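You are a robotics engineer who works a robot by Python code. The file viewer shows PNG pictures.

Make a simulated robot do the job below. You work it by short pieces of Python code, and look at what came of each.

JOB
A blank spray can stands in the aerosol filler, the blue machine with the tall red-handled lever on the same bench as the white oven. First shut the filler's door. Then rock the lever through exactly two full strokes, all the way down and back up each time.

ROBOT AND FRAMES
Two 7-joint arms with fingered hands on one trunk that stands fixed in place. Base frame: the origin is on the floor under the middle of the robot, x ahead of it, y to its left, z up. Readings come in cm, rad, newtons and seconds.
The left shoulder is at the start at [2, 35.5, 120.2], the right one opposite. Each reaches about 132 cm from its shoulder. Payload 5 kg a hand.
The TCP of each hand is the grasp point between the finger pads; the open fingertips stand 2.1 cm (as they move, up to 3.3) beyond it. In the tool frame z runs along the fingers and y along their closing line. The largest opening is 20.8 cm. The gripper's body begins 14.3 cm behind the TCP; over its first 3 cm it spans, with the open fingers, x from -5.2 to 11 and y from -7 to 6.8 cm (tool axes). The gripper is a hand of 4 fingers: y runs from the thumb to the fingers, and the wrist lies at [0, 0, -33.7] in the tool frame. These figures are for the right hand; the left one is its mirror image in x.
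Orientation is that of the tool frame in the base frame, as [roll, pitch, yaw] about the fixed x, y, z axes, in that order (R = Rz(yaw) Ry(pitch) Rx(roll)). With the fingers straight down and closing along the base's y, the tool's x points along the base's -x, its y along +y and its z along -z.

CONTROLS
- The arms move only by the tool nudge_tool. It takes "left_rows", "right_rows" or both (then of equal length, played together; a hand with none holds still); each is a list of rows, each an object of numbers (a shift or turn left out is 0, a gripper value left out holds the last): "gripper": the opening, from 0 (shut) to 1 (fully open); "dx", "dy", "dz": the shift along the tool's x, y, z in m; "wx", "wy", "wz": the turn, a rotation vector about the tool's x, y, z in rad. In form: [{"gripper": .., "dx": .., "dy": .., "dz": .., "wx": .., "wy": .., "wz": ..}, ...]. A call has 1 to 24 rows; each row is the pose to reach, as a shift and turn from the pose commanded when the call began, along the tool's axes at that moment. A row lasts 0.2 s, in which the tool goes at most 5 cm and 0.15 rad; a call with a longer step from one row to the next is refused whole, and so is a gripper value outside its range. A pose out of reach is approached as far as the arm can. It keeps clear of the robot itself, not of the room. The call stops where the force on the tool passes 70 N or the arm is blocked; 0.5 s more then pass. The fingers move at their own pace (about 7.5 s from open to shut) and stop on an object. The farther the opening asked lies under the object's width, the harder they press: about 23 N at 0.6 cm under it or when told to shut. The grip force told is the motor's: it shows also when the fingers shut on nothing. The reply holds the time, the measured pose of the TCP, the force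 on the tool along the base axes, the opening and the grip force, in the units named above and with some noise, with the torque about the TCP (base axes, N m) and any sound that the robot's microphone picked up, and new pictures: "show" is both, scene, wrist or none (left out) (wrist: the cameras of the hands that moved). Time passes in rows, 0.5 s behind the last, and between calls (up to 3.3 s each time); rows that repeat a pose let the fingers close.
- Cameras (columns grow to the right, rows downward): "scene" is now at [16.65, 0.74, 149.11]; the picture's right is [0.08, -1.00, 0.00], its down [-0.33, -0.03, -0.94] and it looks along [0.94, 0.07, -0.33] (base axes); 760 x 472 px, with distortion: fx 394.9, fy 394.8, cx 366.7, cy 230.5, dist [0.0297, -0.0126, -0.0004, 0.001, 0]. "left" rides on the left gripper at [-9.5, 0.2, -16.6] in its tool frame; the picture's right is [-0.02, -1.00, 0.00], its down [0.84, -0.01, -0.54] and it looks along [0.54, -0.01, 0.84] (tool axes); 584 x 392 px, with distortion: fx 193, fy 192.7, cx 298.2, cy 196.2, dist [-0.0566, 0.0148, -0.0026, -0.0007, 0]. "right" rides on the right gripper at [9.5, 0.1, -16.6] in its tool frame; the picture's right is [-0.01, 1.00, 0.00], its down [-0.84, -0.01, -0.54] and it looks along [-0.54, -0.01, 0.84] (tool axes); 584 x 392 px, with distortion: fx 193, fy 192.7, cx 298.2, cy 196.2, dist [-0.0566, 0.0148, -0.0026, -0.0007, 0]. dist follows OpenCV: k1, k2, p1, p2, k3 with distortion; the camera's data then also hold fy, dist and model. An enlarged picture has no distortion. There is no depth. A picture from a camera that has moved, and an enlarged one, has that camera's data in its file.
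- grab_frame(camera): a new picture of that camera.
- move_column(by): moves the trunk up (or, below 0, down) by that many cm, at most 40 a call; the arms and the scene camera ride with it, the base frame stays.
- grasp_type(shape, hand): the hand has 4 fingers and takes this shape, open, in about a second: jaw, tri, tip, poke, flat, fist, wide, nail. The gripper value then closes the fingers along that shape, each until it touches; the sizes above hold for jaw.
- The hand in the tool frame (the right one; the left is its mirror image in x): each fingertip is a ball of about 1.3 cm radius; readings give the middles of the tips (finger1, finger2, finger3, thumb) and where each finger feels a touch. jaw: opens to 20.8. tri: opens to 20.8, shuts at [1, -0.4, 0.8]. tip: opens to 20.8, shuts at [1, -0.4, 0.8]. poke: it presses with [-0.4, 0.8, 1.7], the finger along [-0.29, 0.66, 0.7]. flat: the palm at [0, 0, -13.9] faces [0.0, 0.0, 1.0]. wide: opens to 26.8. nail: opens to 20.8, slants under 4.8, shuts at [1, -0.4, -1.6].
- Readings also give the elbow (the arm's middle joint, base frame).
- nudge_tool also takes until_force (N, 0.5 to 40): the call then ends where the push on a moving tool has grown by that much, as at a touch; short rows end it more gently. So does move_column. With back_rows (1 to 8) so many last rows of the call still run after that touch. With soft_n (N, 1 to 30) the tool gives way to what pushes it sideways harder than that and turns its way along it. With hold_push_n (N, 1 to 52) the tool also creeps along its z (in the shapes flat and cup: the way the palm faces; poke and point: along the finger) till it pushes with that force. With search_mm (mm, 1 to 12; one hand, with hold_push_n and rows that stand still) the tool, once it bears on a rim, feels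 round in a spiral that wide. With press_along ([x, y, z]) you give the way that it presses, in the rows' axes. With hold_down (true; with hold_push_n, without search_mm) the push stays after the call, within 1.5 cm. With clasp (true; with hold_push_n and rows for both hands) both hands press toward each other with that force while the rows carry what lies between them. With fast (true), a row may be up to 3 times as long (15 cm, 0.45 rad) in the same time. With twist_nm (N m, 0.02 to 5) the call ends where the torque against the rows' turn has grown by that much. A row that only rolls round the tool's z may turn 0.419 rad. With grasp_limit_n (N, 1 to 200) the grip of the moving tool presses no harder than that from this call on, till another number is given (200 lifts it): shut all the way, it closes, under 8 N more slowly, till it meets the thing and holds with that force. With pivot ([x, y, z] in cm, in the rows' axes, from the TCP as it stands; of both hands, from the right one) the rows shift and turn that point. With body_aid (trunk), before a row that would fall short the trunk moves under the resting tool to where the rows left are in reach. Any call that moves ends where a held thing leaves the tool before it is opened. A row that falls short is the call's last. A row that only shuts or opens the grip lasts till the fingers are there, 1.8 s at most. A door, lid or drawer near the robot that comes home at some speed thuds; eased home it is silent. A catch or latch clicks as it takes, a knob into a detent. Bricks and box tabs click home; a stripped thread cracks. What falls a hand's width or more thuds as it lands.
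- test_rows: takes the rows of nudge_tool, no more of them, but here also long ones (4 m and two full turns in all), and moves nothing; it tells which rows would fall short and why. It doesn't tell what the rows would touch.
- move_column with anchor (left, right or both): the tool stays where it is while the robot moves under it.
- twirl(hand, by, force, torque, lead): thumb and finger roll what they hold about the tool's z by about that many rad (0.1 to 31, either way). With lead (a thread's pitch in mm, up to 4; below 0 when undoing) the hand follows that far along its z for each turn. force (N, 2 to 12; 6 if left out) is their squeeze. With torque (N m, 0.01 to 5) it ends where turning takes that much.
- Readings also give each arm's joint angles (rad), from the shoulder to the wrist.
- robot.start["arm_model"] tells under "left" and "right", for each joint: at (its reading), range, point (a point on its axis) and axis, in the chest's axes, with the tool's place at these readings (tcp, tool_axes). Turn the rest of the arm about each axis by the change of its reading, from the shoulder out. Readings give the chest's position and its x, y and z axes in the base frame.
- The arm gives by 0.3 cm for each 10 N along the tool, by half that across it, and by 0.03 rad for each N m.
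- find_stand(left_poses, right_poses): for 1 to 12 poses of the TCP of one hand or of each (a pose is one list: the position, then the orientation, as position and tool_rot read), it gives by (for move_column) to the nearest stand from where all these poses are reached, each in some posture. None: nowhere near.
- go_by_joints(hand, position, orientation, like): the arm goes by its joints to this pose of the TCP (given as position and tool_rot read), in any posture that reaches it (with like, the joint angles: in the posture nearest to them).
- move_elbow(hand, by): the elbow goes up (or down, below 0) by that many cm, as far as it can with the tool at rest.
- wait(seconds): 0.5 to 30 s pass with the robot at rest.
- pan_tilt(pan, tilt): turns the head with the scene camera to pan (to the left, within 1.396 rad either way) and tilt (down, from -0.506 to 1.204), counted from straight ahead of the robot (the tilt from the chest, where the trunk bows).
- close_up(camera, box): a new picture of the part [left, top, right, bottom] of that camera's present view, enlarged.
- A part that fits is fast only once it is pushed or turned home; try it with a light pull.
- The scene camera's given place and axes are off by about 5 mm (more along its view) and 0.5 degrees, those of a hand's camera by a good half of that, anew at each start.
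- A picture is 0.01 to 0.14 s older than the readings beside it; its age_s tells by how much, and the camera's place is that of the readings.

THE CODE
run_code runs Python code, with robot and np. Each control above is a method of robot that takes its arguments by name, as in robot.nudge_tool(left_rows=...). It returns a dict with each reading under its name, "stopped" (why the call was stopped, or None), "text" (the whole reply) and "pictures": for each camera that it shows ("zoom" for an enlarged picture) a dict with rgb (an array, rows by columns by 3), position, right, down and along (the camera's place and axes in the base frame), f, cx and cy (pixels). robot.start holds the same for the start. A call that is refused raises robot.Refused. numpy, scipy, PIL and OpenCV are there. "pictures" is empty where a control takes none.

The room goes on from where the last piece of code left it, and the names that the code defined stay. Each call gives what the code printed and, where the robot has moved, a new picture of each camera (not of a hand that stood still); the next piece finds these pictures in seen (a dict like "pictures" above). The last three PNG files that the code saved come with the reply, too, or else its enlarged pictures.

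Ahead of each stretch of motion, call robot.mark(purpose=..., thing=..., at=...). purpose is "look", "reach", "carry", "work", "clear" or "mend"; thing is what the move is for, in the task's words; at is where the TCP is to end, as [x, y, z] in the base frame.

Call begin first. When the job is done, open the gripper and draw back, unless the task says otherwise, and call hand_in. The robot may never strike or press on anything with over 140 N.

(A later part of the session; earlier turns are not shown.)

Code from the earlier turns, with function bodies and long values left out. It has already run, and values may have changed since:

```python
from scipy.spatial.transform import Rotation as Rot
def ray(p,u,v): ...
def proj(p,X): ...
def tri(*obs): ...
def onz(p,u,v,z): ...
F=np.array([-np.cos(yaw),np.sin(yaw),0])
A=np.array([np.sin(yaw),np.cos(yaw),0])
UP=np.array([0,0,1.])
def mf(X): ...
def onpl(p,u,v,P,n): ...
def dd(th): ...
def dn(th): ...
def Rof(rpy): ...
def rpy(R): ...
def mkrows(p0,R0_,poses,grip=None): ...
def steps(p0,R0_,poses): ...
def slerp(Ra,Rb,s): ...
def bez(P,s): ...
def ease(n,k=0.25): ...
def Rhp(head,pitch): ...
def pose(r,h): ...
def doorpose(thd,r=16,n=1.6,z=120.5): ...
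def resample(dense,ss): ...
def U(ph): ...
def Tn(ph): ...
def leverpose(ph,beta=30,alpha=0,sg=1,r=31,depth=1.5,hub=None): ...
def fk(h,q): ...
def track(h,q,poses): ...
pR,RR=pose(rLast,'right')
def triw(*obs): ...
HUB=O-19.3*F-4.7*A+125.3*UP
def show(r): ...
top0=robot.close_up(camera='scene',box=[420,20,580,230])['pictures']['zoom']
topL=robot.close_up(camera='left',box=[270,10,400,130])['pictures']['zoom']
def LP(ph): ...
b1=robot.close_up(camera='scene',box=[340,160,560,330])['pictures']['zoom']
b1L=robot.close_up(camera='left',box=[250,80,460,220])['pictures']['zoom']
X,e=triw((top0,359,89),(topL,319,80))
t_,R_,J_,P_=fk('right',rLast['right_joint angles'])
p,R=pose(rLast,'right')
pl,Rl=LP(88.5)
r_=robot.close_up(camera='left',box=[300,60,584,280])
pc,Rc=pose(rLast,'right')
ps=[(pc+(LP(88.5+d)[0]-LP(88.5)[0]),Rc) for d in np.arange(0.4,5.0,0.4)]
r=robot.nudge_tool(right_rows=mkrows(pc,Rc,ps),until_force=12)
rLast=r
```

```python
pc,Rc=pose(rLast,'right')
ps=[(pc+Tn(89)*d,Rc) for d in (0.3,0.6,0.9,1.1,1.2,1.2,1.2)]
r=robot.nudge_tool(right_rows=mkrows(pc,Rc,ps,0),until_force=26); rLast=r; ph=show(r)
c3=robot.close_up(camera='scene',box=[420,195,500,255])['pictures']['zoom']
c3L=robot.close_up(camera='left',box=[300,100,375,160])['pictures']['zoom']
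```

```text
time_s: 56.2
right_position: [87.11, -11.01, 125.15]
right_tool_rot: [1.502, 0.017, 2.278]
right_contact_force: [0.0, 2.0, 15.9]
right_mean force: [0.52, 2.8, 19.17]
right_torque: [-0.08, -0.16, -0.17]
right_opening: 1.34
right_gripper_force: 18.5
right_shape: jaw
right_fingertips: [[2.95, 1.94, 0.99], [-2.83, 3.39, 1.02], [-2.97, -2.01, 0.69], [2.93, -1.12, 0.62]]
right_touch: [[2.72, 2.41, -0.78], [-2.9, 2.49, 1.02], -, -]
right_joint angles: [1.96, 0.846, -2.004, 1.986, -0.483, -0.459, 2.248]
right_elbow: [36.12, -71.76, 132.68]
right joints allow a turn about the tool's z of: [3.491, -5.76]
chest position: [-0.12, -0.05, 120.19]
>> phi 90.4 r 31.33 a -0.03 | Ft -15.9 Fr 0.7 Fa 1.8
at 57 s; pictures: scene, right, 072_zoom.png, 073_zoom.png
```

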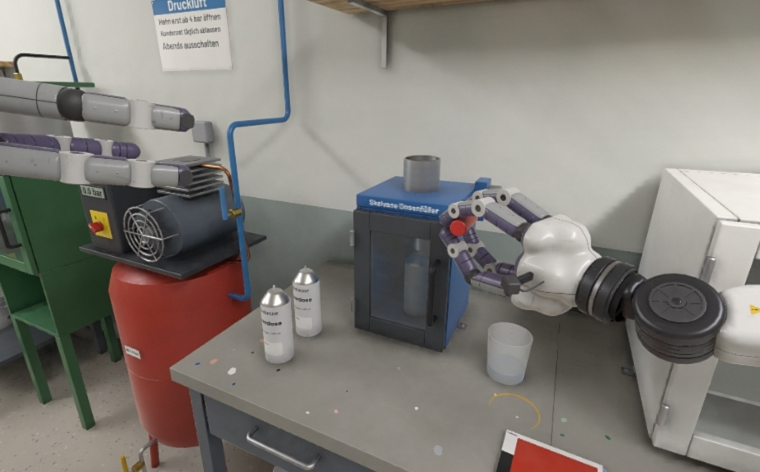

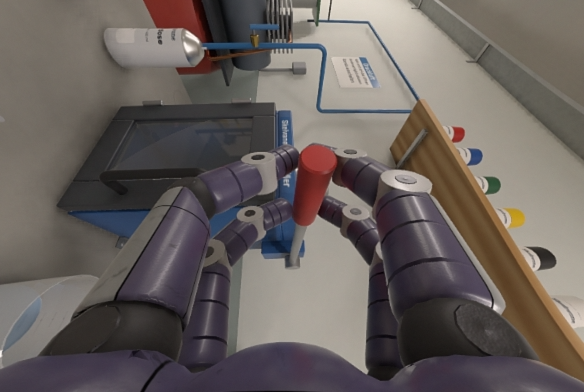

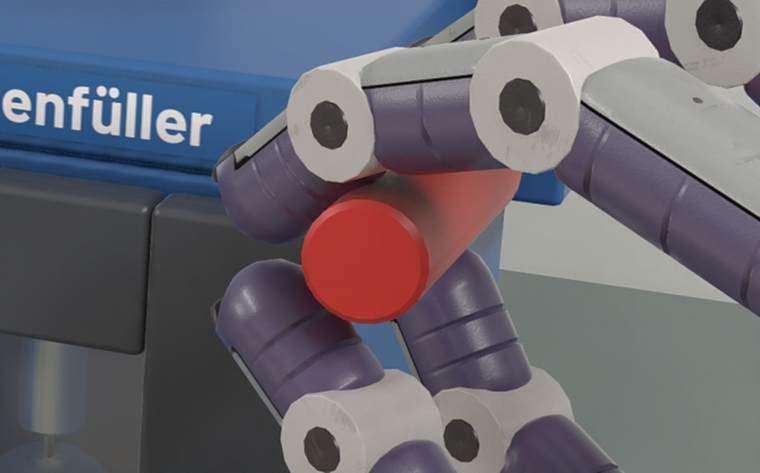

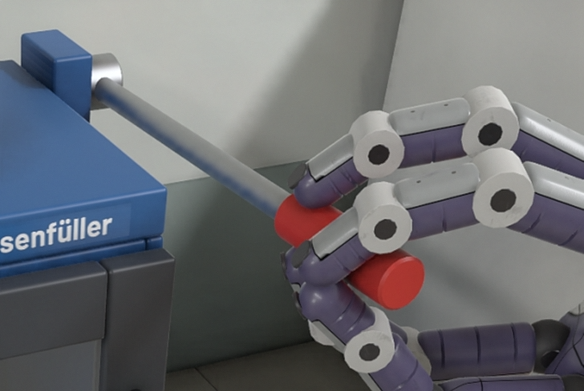

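```python
r=robot.wait(seconds=0.5); rLast=r; show(r)
c4=robot.close_up(camera='scene',box=[420,195,500,255])['pictures']['zoom']
c4L=robot.close_up(camera='left',box=[300,100,375,160])['pictures']['zoom']
c4n=robot.close_up(camera='scene',box=[380,220,460,275])['pictures']['zoom']
```

```text
time_s: 59.6
right_position: [87.35, -11.01, 125.36]
right_tool_rot: [1.502, 0.016, 2.278]
right_contact_force: [0.9, 3.7, 18.4]
right_mean force: [1.23, 2.97, 19.65]
right_torque: [-0.17, -0.05, -0.18]
right_opening: 1.1
right_gripper_force: 3.2
right_shape: jaw
right_fingertips: [[2.87, 1.66, 0.87], [-2.89, 3.19, 0.98], [-2.93, -1.57, 0.5], [2.85, -0.55, 0.38]]
right_touch: [[2.62, 2.11, -0.74], [-2.93, 2.2, 0.86], [-3.02, -0.49, 0.57], -]
right_joint angles: [1.962, 0.845, -2.004, 1.986, -0.48, -0.459, 2.248]
right_elbow: [36.07, -71.45, 132.4]
chest position: [-0.13, -0.03, 120.19]
>> phi 90.0 r 31.11 a 0.07 | Ft -18.4 Fr 0.6 Fa 3.8
at 61 s; pictures: scene, 076_zoom.png, 077_zoom.png, 078_zoom.png
```

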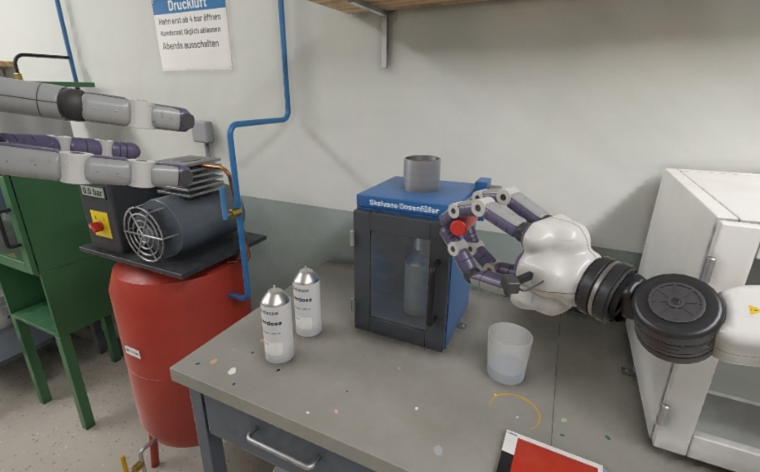

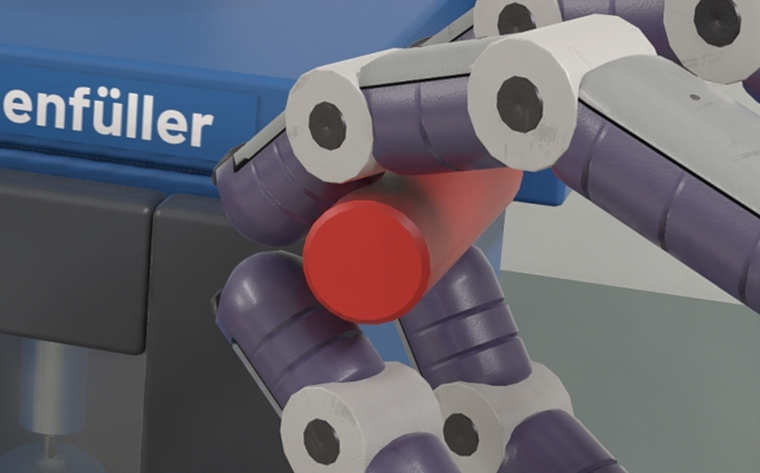

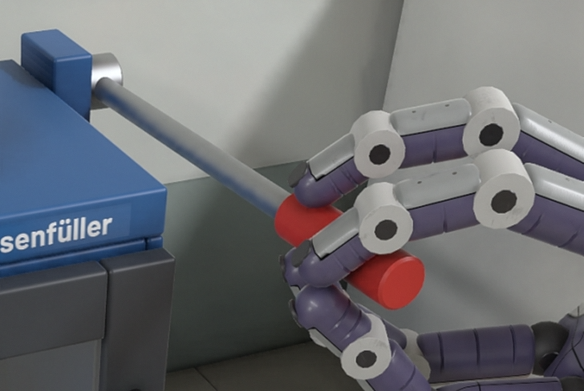

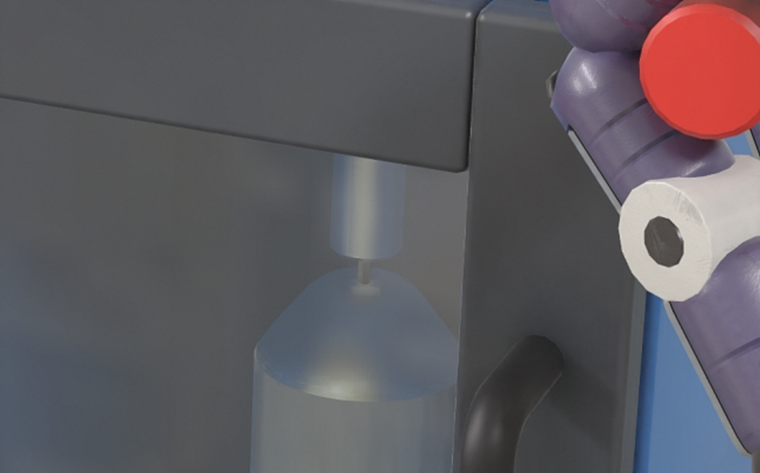

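```python
pm,Rm=pose(rLast,'right'); pc=np.array([87.23,-11.01,125.25])+Tn(90)*1.0; Rc=Rm
GR=0.0625
def arcrows(pc,Rc,a,b,n,k=0.3):
    p0,R0_=LP(a); dp=pc-p0; dR=Rot.from_matrix(Rc@R0_.T).as_rotvec(); out=[]
    for s in ease(n,k):
        p,R=LP(a+(b-a)*s); w=max(0,1-s/0.25); out.append((p+w*dp,Rot.from_rotvec(w*dR).as_matrix()@R))
    return out
ps=arcrows(pc,Rc,92,36.5,18)
rows=mkrows(pc,Rc,ps,GR); print(steps(pc,Rc,ps)); t=robot.test_rows(right_rows=rows)['text']; print(t)
if t.startswith('every row'):
    robot.mark(purpose='work',thing='lever, first stroke back up',at=ps[-1][0].tolist())
    r=robot.nudge_tool(right_rows=rows); rLast=r; ph=show(r)
    if r['stopped'] is None: pc,Rc=ps[-1]; phc=36.5
    u1=robot.close_up(camera='scene',box=[420,20,580,230])['pictures']['zoom']
    u1L=robot.close_up(camera='left',box=[270,10,400,130])['pictures']['zoom']
```

```text
(np.float64(2.118766105894756), np.float64(0.07027189243574616))
every row is in reach
right fingertips at the last pose, as now bent (base frame): [[100.1, -14.1, 153.0], [103.0, -18.1, 149.5], [98.9, -16.5, 146.6], [97.8, -13.3, 151.4]]
time_s: 66.9
right_position: [98.7, -15.71, 149.93]
right_tool_rot: [2.095, -0.832, 2.051]
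right_contact_force: [-6.5, 1.1, -1.6]
right_torque: [-0.11, 0.16, 0.2]
right_opening: 1.39
right_gripper_force: 0.0
right_shape: jaw
right_fingertips: [[2.92, 1.92, 0.85], [-2.92, 1.98, 0.9], [-2.8, -2.51, 1.02], [2.95, -2.09, 0.8]]
right_touch: [-, [-3.03, 1.1, 0.75], [-2.86, -1.62, 1.07], -]
right_joint angles: [2.505, 0.374, -2.562, 1.119, 0.361, 0.677, 2.979]
right_elbow: [33.15, -52.26, 157.17]
right joints allow a turn about the tool's z of: [0.0, -6.283]
chest position: [-0.03, -0.04, 120.19]
>> phi 36.9 r 31.11 a 0.06 | Ft 6.1 Fr 2.6 Fa -1.5
at 67 s; pictures: scene, right, 082_zoom.png, 083_zoom.png
```

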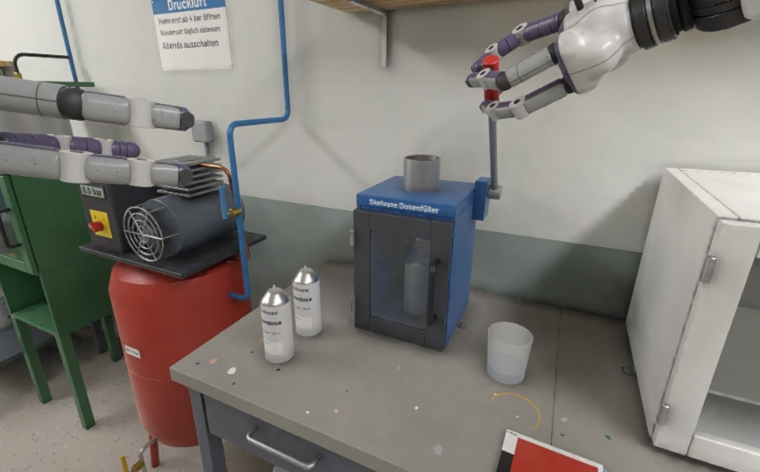

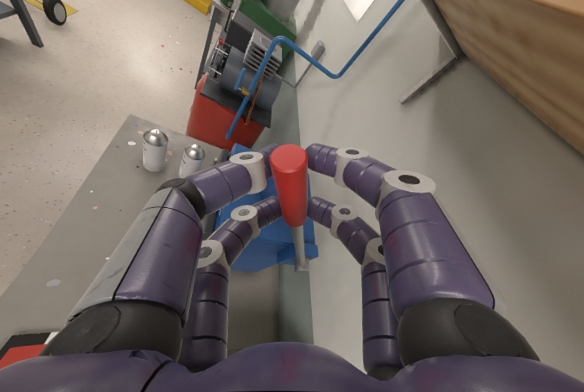

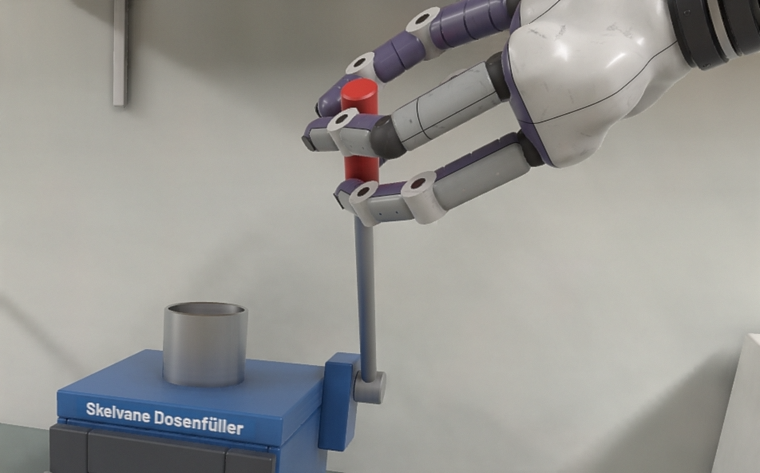

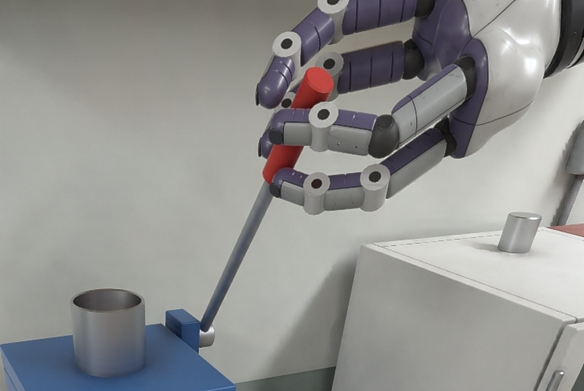

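```python
ps=[(pc-Tn(36)*d,Rc) for d in (0.25,0.5,0.75,0.9,0.9,0.9)]
r=robot.nudge_tool(right_rows=mkrows(pc,Rc,ps),until_force=18); rLast=r; ph=show(r)
if r['stopped'] is None: pc,Rc=ps[-1]
u2=robot.close_up(camera='scene',box=[420,20,580,230])['pictures']['zoom']
u2L=robot.close_up(camera='left',box=[270,10,400,130])['pictures']['zoom']
def redtop(p):
    im=p['rgb'].astype(int); m=(im[...,0]>140)&(im[...,0]-im[...,1]>80); ys,xs=np.nonzero(m); return ys.min(), xs[ys<ys.min()+8].mean().round(1)
print([redtop(x) for x in (top0,u1,u2)],[redtop(x) for x in (topL,u1L,u2L)])
```

```text
time_s: 68.6
right_position: [98.95, -15.6, 150.03]
right_tool_rot: [2.116, -0.842, 2.035]
right_contact_force: [-19.4, 2.5, -11.8]
right_mean force: [-19.31, 3.67, -9.93]
right_torque: [-0.04, 0.65, 0.1]
right_opening: 1.38
right_gripper_force: 0.1
right_shape: jaw
right_fingertips: [[2.92, 1.92, 0.85], [-2.91, 1.81, 0.71], [-2.95, -2.71, 1.03], [2.89, -2.03, 0.85]]
right_touch: [-, [-2.9, 0.91, 0.77], [-2.86, -1.84, 1.0], [2.74, -1.91, -1.53]]
right_joint angles: [2.498, 0.361, -2.571, 1.089, 0.36, 0.705, 3.0]
right_elbow: [33.64, -51.7, 157.11]
right joints allow a turn about the tool's z of: [0.0, -6.283]
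chest position: [-0.01, 0.14, 120.22]
>> phi 36.5 r 31.08 a 0.26 | Ft 22.2 Fr 1.8 Fa -5.1
[(np.int64(78), np.float64(361.8)), (np.int64(79), np.float64(361.0)), (np.int64(79), np.float64(361.1))] [(np.int64(67), np.float64(316.6)), (np.int64(67), np.float64(316.2)), (np.int64(69), np.float64(315.4))]
at 69 s; pictures: scene, 086_zoom.png, 087_zoom.png
```

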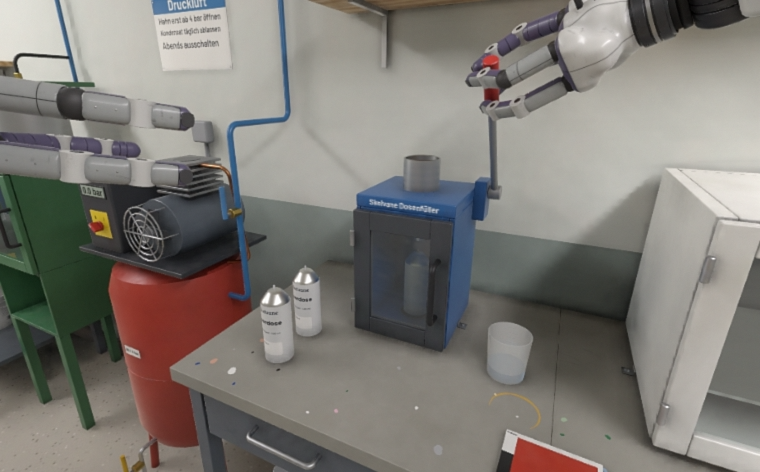

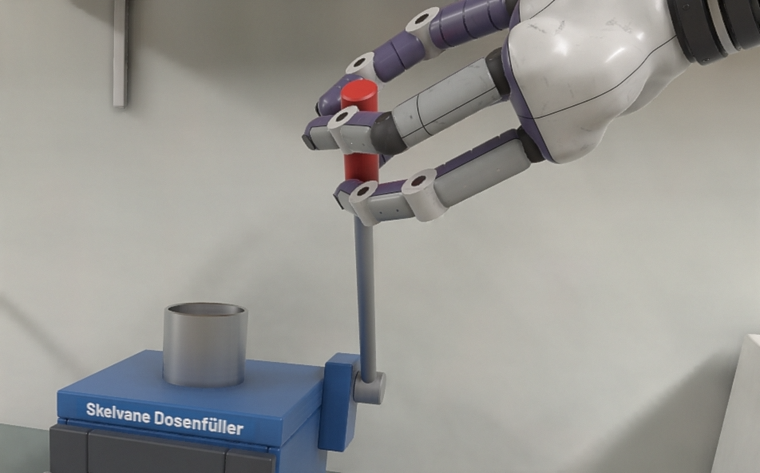

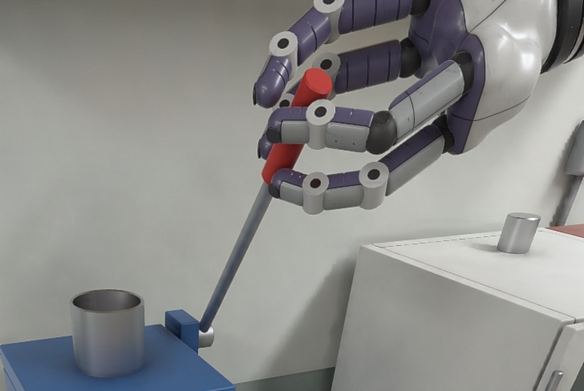

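```python
ps=arcrows(pc,Rc,35,91.3,22,0.4)
rows=mkrows(pc,Rc,ps,GR); print(steps(pc,Rc,ps))
robot.mark(purpose='work',thing='lever, second stroke down',at=ps[-1][0].tolist())
r=robot.nudge_tool(right_rows=rows); rLast=r; ph=show(r)
if r['stopped'] is None: pc,Rc=ps[-1]
c5=robot.close_up(camera='scene',box=[420,195,500,255])['pictures']['zoom']
c5L=robot.close_up(camera='left',box=[300,100,375,160])['pictures']['zoom']
```

```text
(np.float64(1.9390221056468686), np.float64(0.06271438385611207))
time_s: 73.5
right_position: [87.23, -10.99, 125.74]
right_tool_rot: [1.496, 0.0, 2.302]
right_contact_force: [1.7, 1.1, 20.7]
right_torque: [-0.02, -0.44, 0.08]
right_opening: 1.42
right_gripper_force: 0.1
right_shape: jaw
right_fingertips: [[2.92, 1.92, 0.85], [-2.94, 2.7, 0.98], [-2.9, -1.85, 0.72], [2.93, -1.89, 0.78]]
right_touch: [-, [-2.93, 1.79, 0.82], [-2.98, -0.82, 0.87], -]
right_joint angles: [1.911, 0.864, -1.936, 1.972, -0.487, -0.408, 2.239]
right_elbow: [35.92, -72.12, 131.0]
right joints allow a turn about the tool's z of: [3.491, -5.934]
chest position: [-0.07, 0.02, 120.23]
heard: thud
>> phi 89.3 r 31.21 a 0.03 | Ft -20.7 Fr -0.9 Fa 1.7
at 74 s; pictures: scene, right, 090_zoom.png, 091_zoom.png
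```

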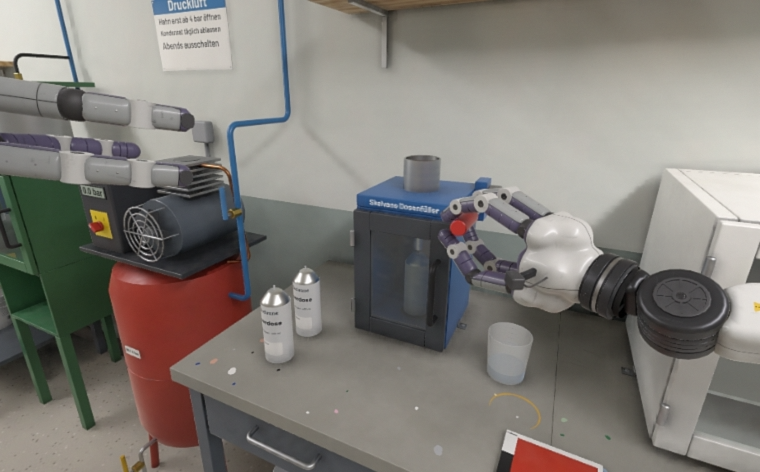

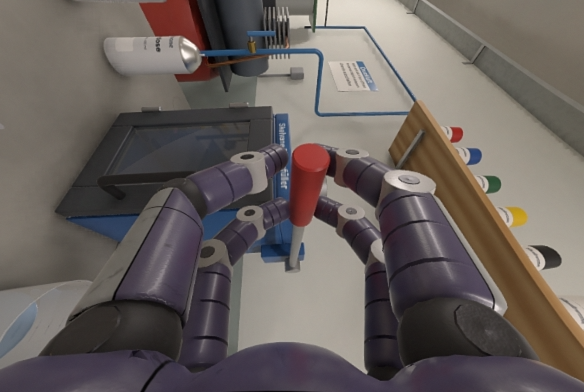

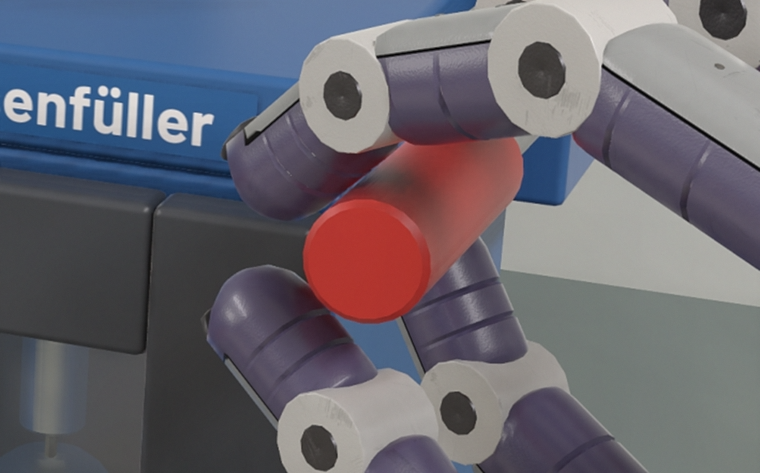

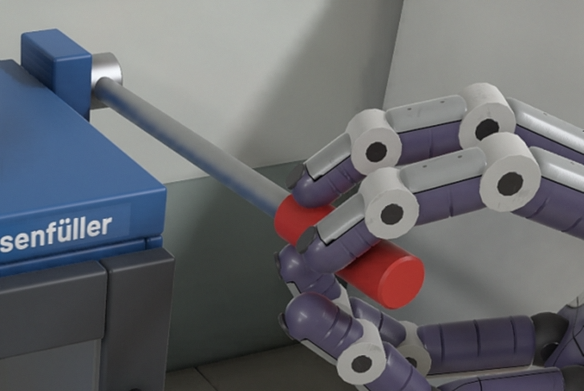

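```python
ps=arcrows(pc,Rc,91.3,36.4,20,0.4)
robot.mark(purpose='work',thing='lever, second stroke back up',at=ps[-1][0].tolist())
r=robot.nudge_tool(right_rows=mkrows(pc,Rc,ps,GR)); rLast=r; ph=show(r)
if r['stopped'] is None: pc,Rc=ps[-1]
u3=robot.close_up(camera='scene',box=[420,20,580,230])['pictures']['zoom']
u3L=robot.close_up(camera='left',box=[270,10,400,130])['pictures']['zoom']
print(redtop(u3),redtop(u3L))
```

```text
time_s: 78.0
right_position: [98.66, -15.7, 149.87]
right_tool_rot: [2.091, -0.835, 2.052]
right_contact_force: [-8.8, 0.3, -3.0]
right_torque: [-0.3, 0.07, 0.17]
right_opening: 1.36
right_gripper_force: 0.0
right_shape: jaw
right_fingertips: [[2.92, 1.92, 0.85], [-2.91, 2.1, 0.9], [-2.88, -2.37, 0.89], [2.93, -1.89, 0.78]]
right_touch: [-, [-3.04, 1.1, 0.89], [-2.89, -1.46, 0.84], -]
right_joint angles: [2.505, 0.379, -2.559, 1.124, 0.356, 0.67, 2.981]
right_elbow: [33.35, -52.16, 156.84]
right joints allow a turn about the tool's z of: [0.0, -6.283]
chest position: [-0.06, -0.01, 120.15]
>> phi 37.1 r 31.09 a 0.05 | Ft 8.4 Fr 2.6 Fa -3.1
(np.int64(79), np.float64(360.2)) (np.int64(67), np.float64(315.6))
at 78 s; pictures: scene, right, 094_zoom.png, 095_zoom.png
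```

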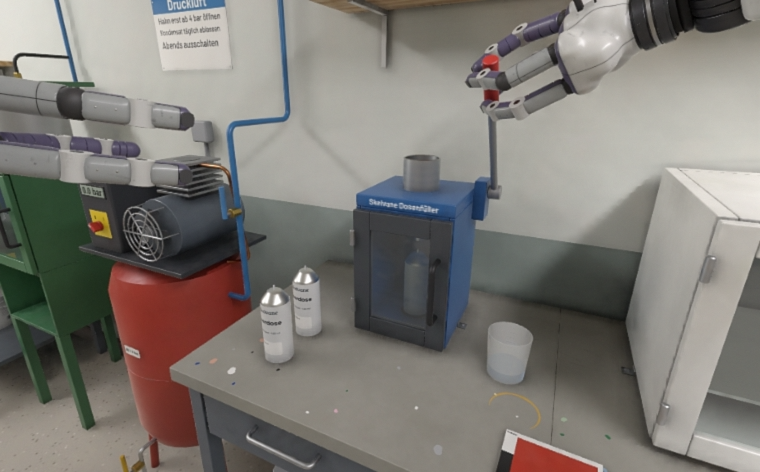

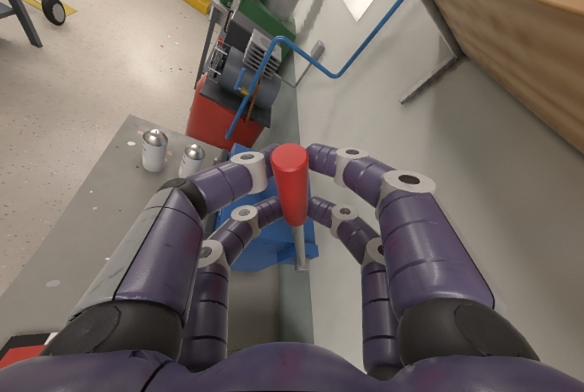

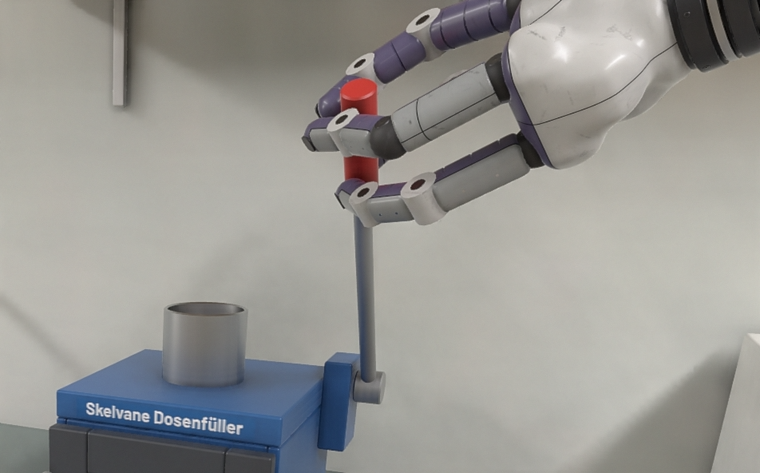

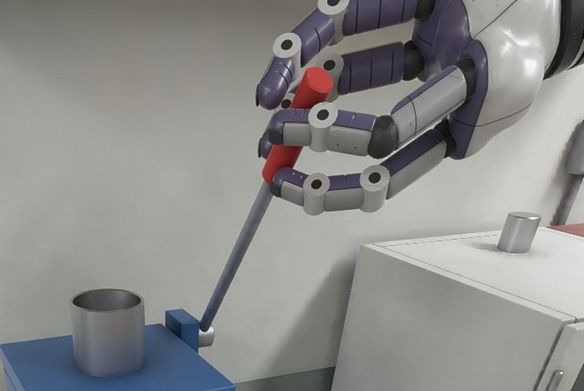

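```python
z=Rc[:,2]; p0=pc+0.5*Tn(37); pend=p0-14*z+F*20-UP*2
ps=[(pc,Rc),(p0,Rc)]+[(bez([p0,p0-13*z,pend],s),Rc) for s in ease(14,0.35)]
g=[0.33,0.36]+[0.5]*4+[1.0]*10
rows=mkrows(pc,Rc,ps,g); print(steps(pc,Rc,ps),pend); t=robot.test_rows(right_rows=rows)['text']; print(t)
if t.startswith('every row'):
    robot.mark(purpose='clear',thing='red-handled lever',at=pend.tolist())
    r=robot.nudge_tool(right_rows=rows[:2]); print(r['right_opening'],r['stopped'])
    if r['right_opening']>5:
        r=robot.nudge_tool(right_rows=mkrows(p0,Rc,ps[2:],g[2:])); pc=pend
    rLast=r; print(r['text'])
    u4=robot.close_up(camera='scene',box=[420,20,580,230])['pictures']['zoom']; print(redtop(u4))
    e1=robot.close_up(camera='scene',box=[250,170,540,390])['pictures']['zoom']
    e2=robot.close_up(camera='left',box=[220,20,400,270])['pictures']['zoom']
```

```text
(np.float64(3.140708098392937), np.float64(0.0)) [ 71.35  -18.048 152.433]
right hand would fall short: row 10, 11, 12, 13, 14, 15, 16 (row 10: joint 3, 7 at its end (1 is at the shoulder); short by 2.9 cm and 0.035 rad; another posture of the arm reaches the last pose; with body_aid the robot looks for a place from which the rows are in reach)
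right fingertips at the last pose, as now bent (base frame): [[72.6, -16.7, 155.6], [74.6, -20.1, 151.3], [71.3, -18.6, 148.7], [69.8, -15.4, 153.3]]
at 78 s; pictures: scene
```

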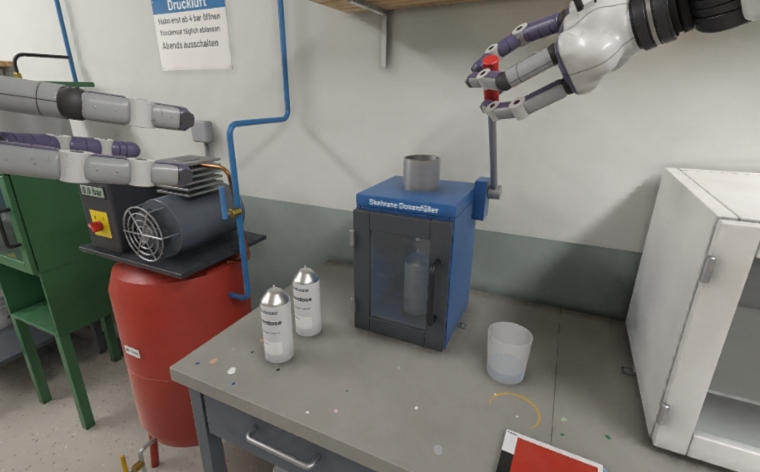

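```python
pend=np.array([73,-24,152.]); Rend=slerp(Rc,RR,0.35)
ps=[(pc,Rc),(p0,Rc)]+[(bez([p0,p0-13*z,pend],s),slerp(Rc,Rend,max(0,(s-0.12)/0.88))) for s in ease(14,0.35)]
rows=mkrows(pc,Rc,ps,g); print(steps(pc,Rc,ps),pend); t=robot.test_rows(right_rows=rows)['text']; print(t)
if t.startswith('every row'):
    robot.mark(purpose='clear',thing='red-handled lever',at=pend.tolist())
    r=robot.nudge_tool(right_rows=rows[:2]); print(r['right_opening'],r['stopped'])
    if r['right_opening']>5:
        r=robot.nudge_tool(right_rows=mkrows(p0,Rc,ps[2:],g[2:])); pc=pend
    rLast=r; print(r['text'])
    u4=robot.close_up(camera='scene',box=[420,20,580,230])['pictures']['zoom']; print(redtop(u4))
    e1=robot.close_up(camera='scene',box=[250,170,540,390])['pictures']['zoom']
    e2=robot.close_up(camera='left',box=[220,20,400,270])['pictures']['zoom']
```

```text
(np.float64(2.884665547856227), np.float64(0.07374871353976109)) [ 73. -24. 152.]
every row is in reach
right fingertips at the last pose, as now bent (base frame): [[73.0, -21.3, 154.0], [76.9, -24.8, 151.6], [73.7, -26.2, 148.8], [70.3, -22.5, 151.6]]
7.42 None
time_s: 83.8
left_position: [65.95, 32.83, 143.3]
left_tool_rot: [3.123, 1.395, 2.338]
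left_contact_force: [0.4, -0.8, -0.4]
left_torque: [-0.04, 0.0, -0.01]
left_opening: 20.77
left_gripper_force: 0.1
left_shape: jaw
left_fingertips: [[-2.83, 11.59, 0.79], [2.92, 11.6, 0.85], [2.94, -11.76, 0.93], [-2.88, -11.73, 0.78]]
left_joint angles: [2.532, 1.386, -1.943, 2.133, -1.145, 0.567, -1.534]
left_elbow: [10.41, 84.88, 129.88]
right_position: [73.36, -24.23, 152.1]
right_tool_rot: [2.369, -0.424, 2.365]
right_contact_force: [-1.1, 1.0, 0.2]
right_torque: [-0.07, -0.02, -0.07]
right_opening: 20.78
right_gripper_force: 0.1
right_shape: jaw
right_fingertips: [[2.94, 11.67, 0.79], [-2.94, 11.66, 0.88], [-2.83, -11.74, 0.85], [2.91, -11.76, 0.85]]
right_joint angles: [2.676, 0.653, -2.279, 1.279, -0.244, 1.25, 2.964]
right_elbow: [23.06, -64.09, 157.15]
right joints allow a turn about the tool's z of: [0.175, -6.283]
trunk travel left (down, up): [-58.0, 4.1]
chest position: [-0.02, 0.0, 120.15]
chest axes: [[1.0, 0.0001, -0.0005], [-0.0001, 1.0, -0.0001], [0.0005, 0.0001, 1.0]]
head pan, tilt: [0.077, 0.337]
(np.int64(79), np.float64(361.1))
at 84 s; pictures: scene, right, 102_zoom.png, 103_zoom.png, 104_zoom.png
```

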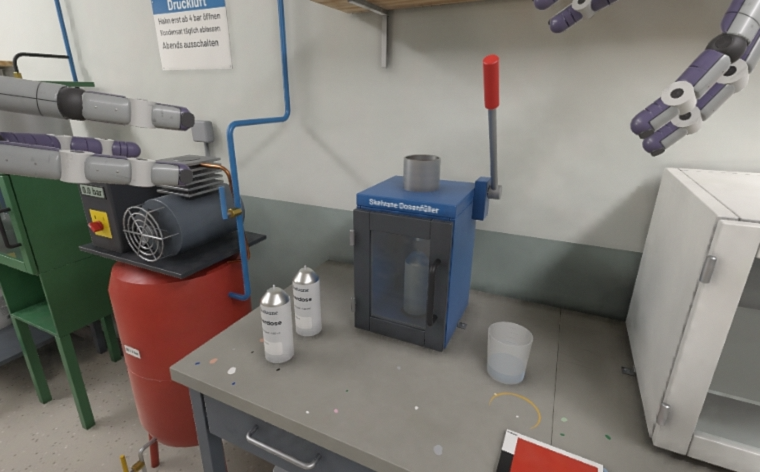

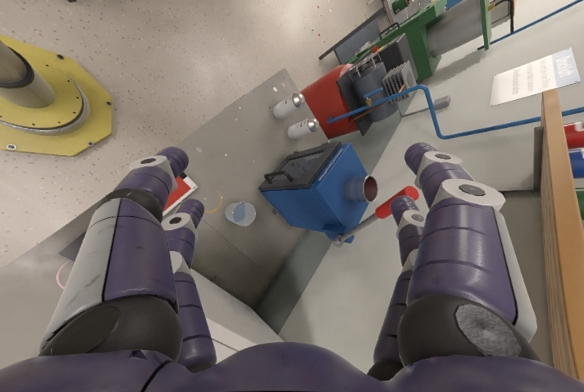

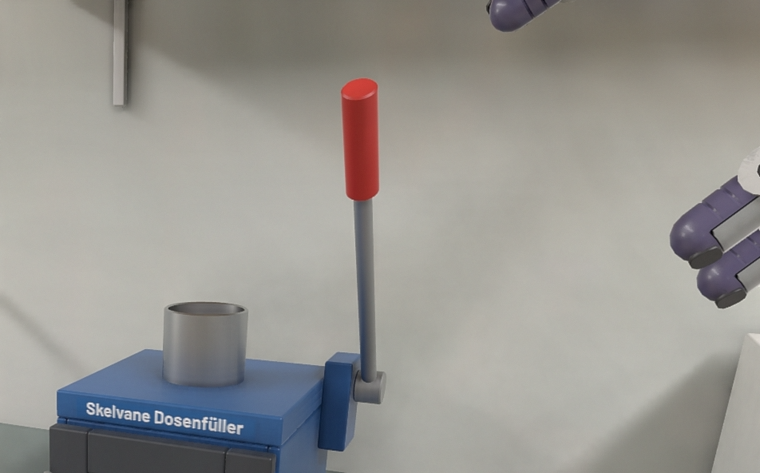

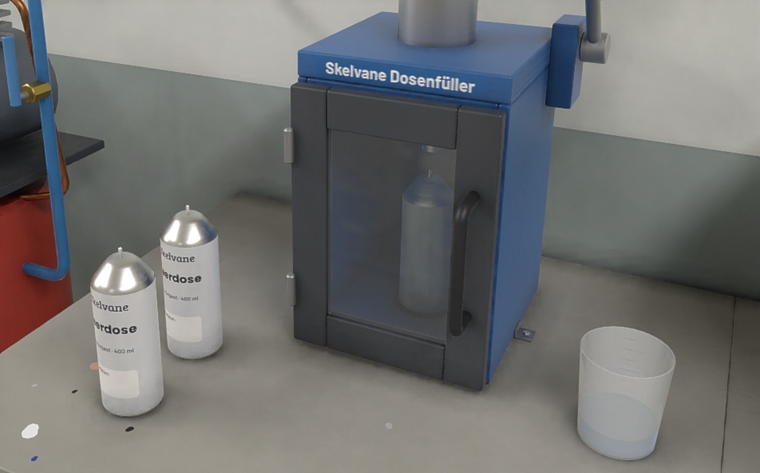

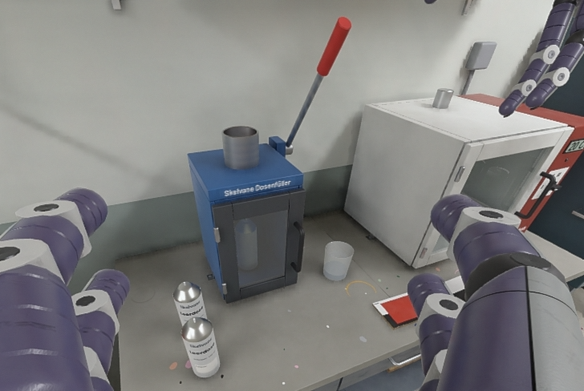

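Request:
hand_in()

```text
Handed in.
```

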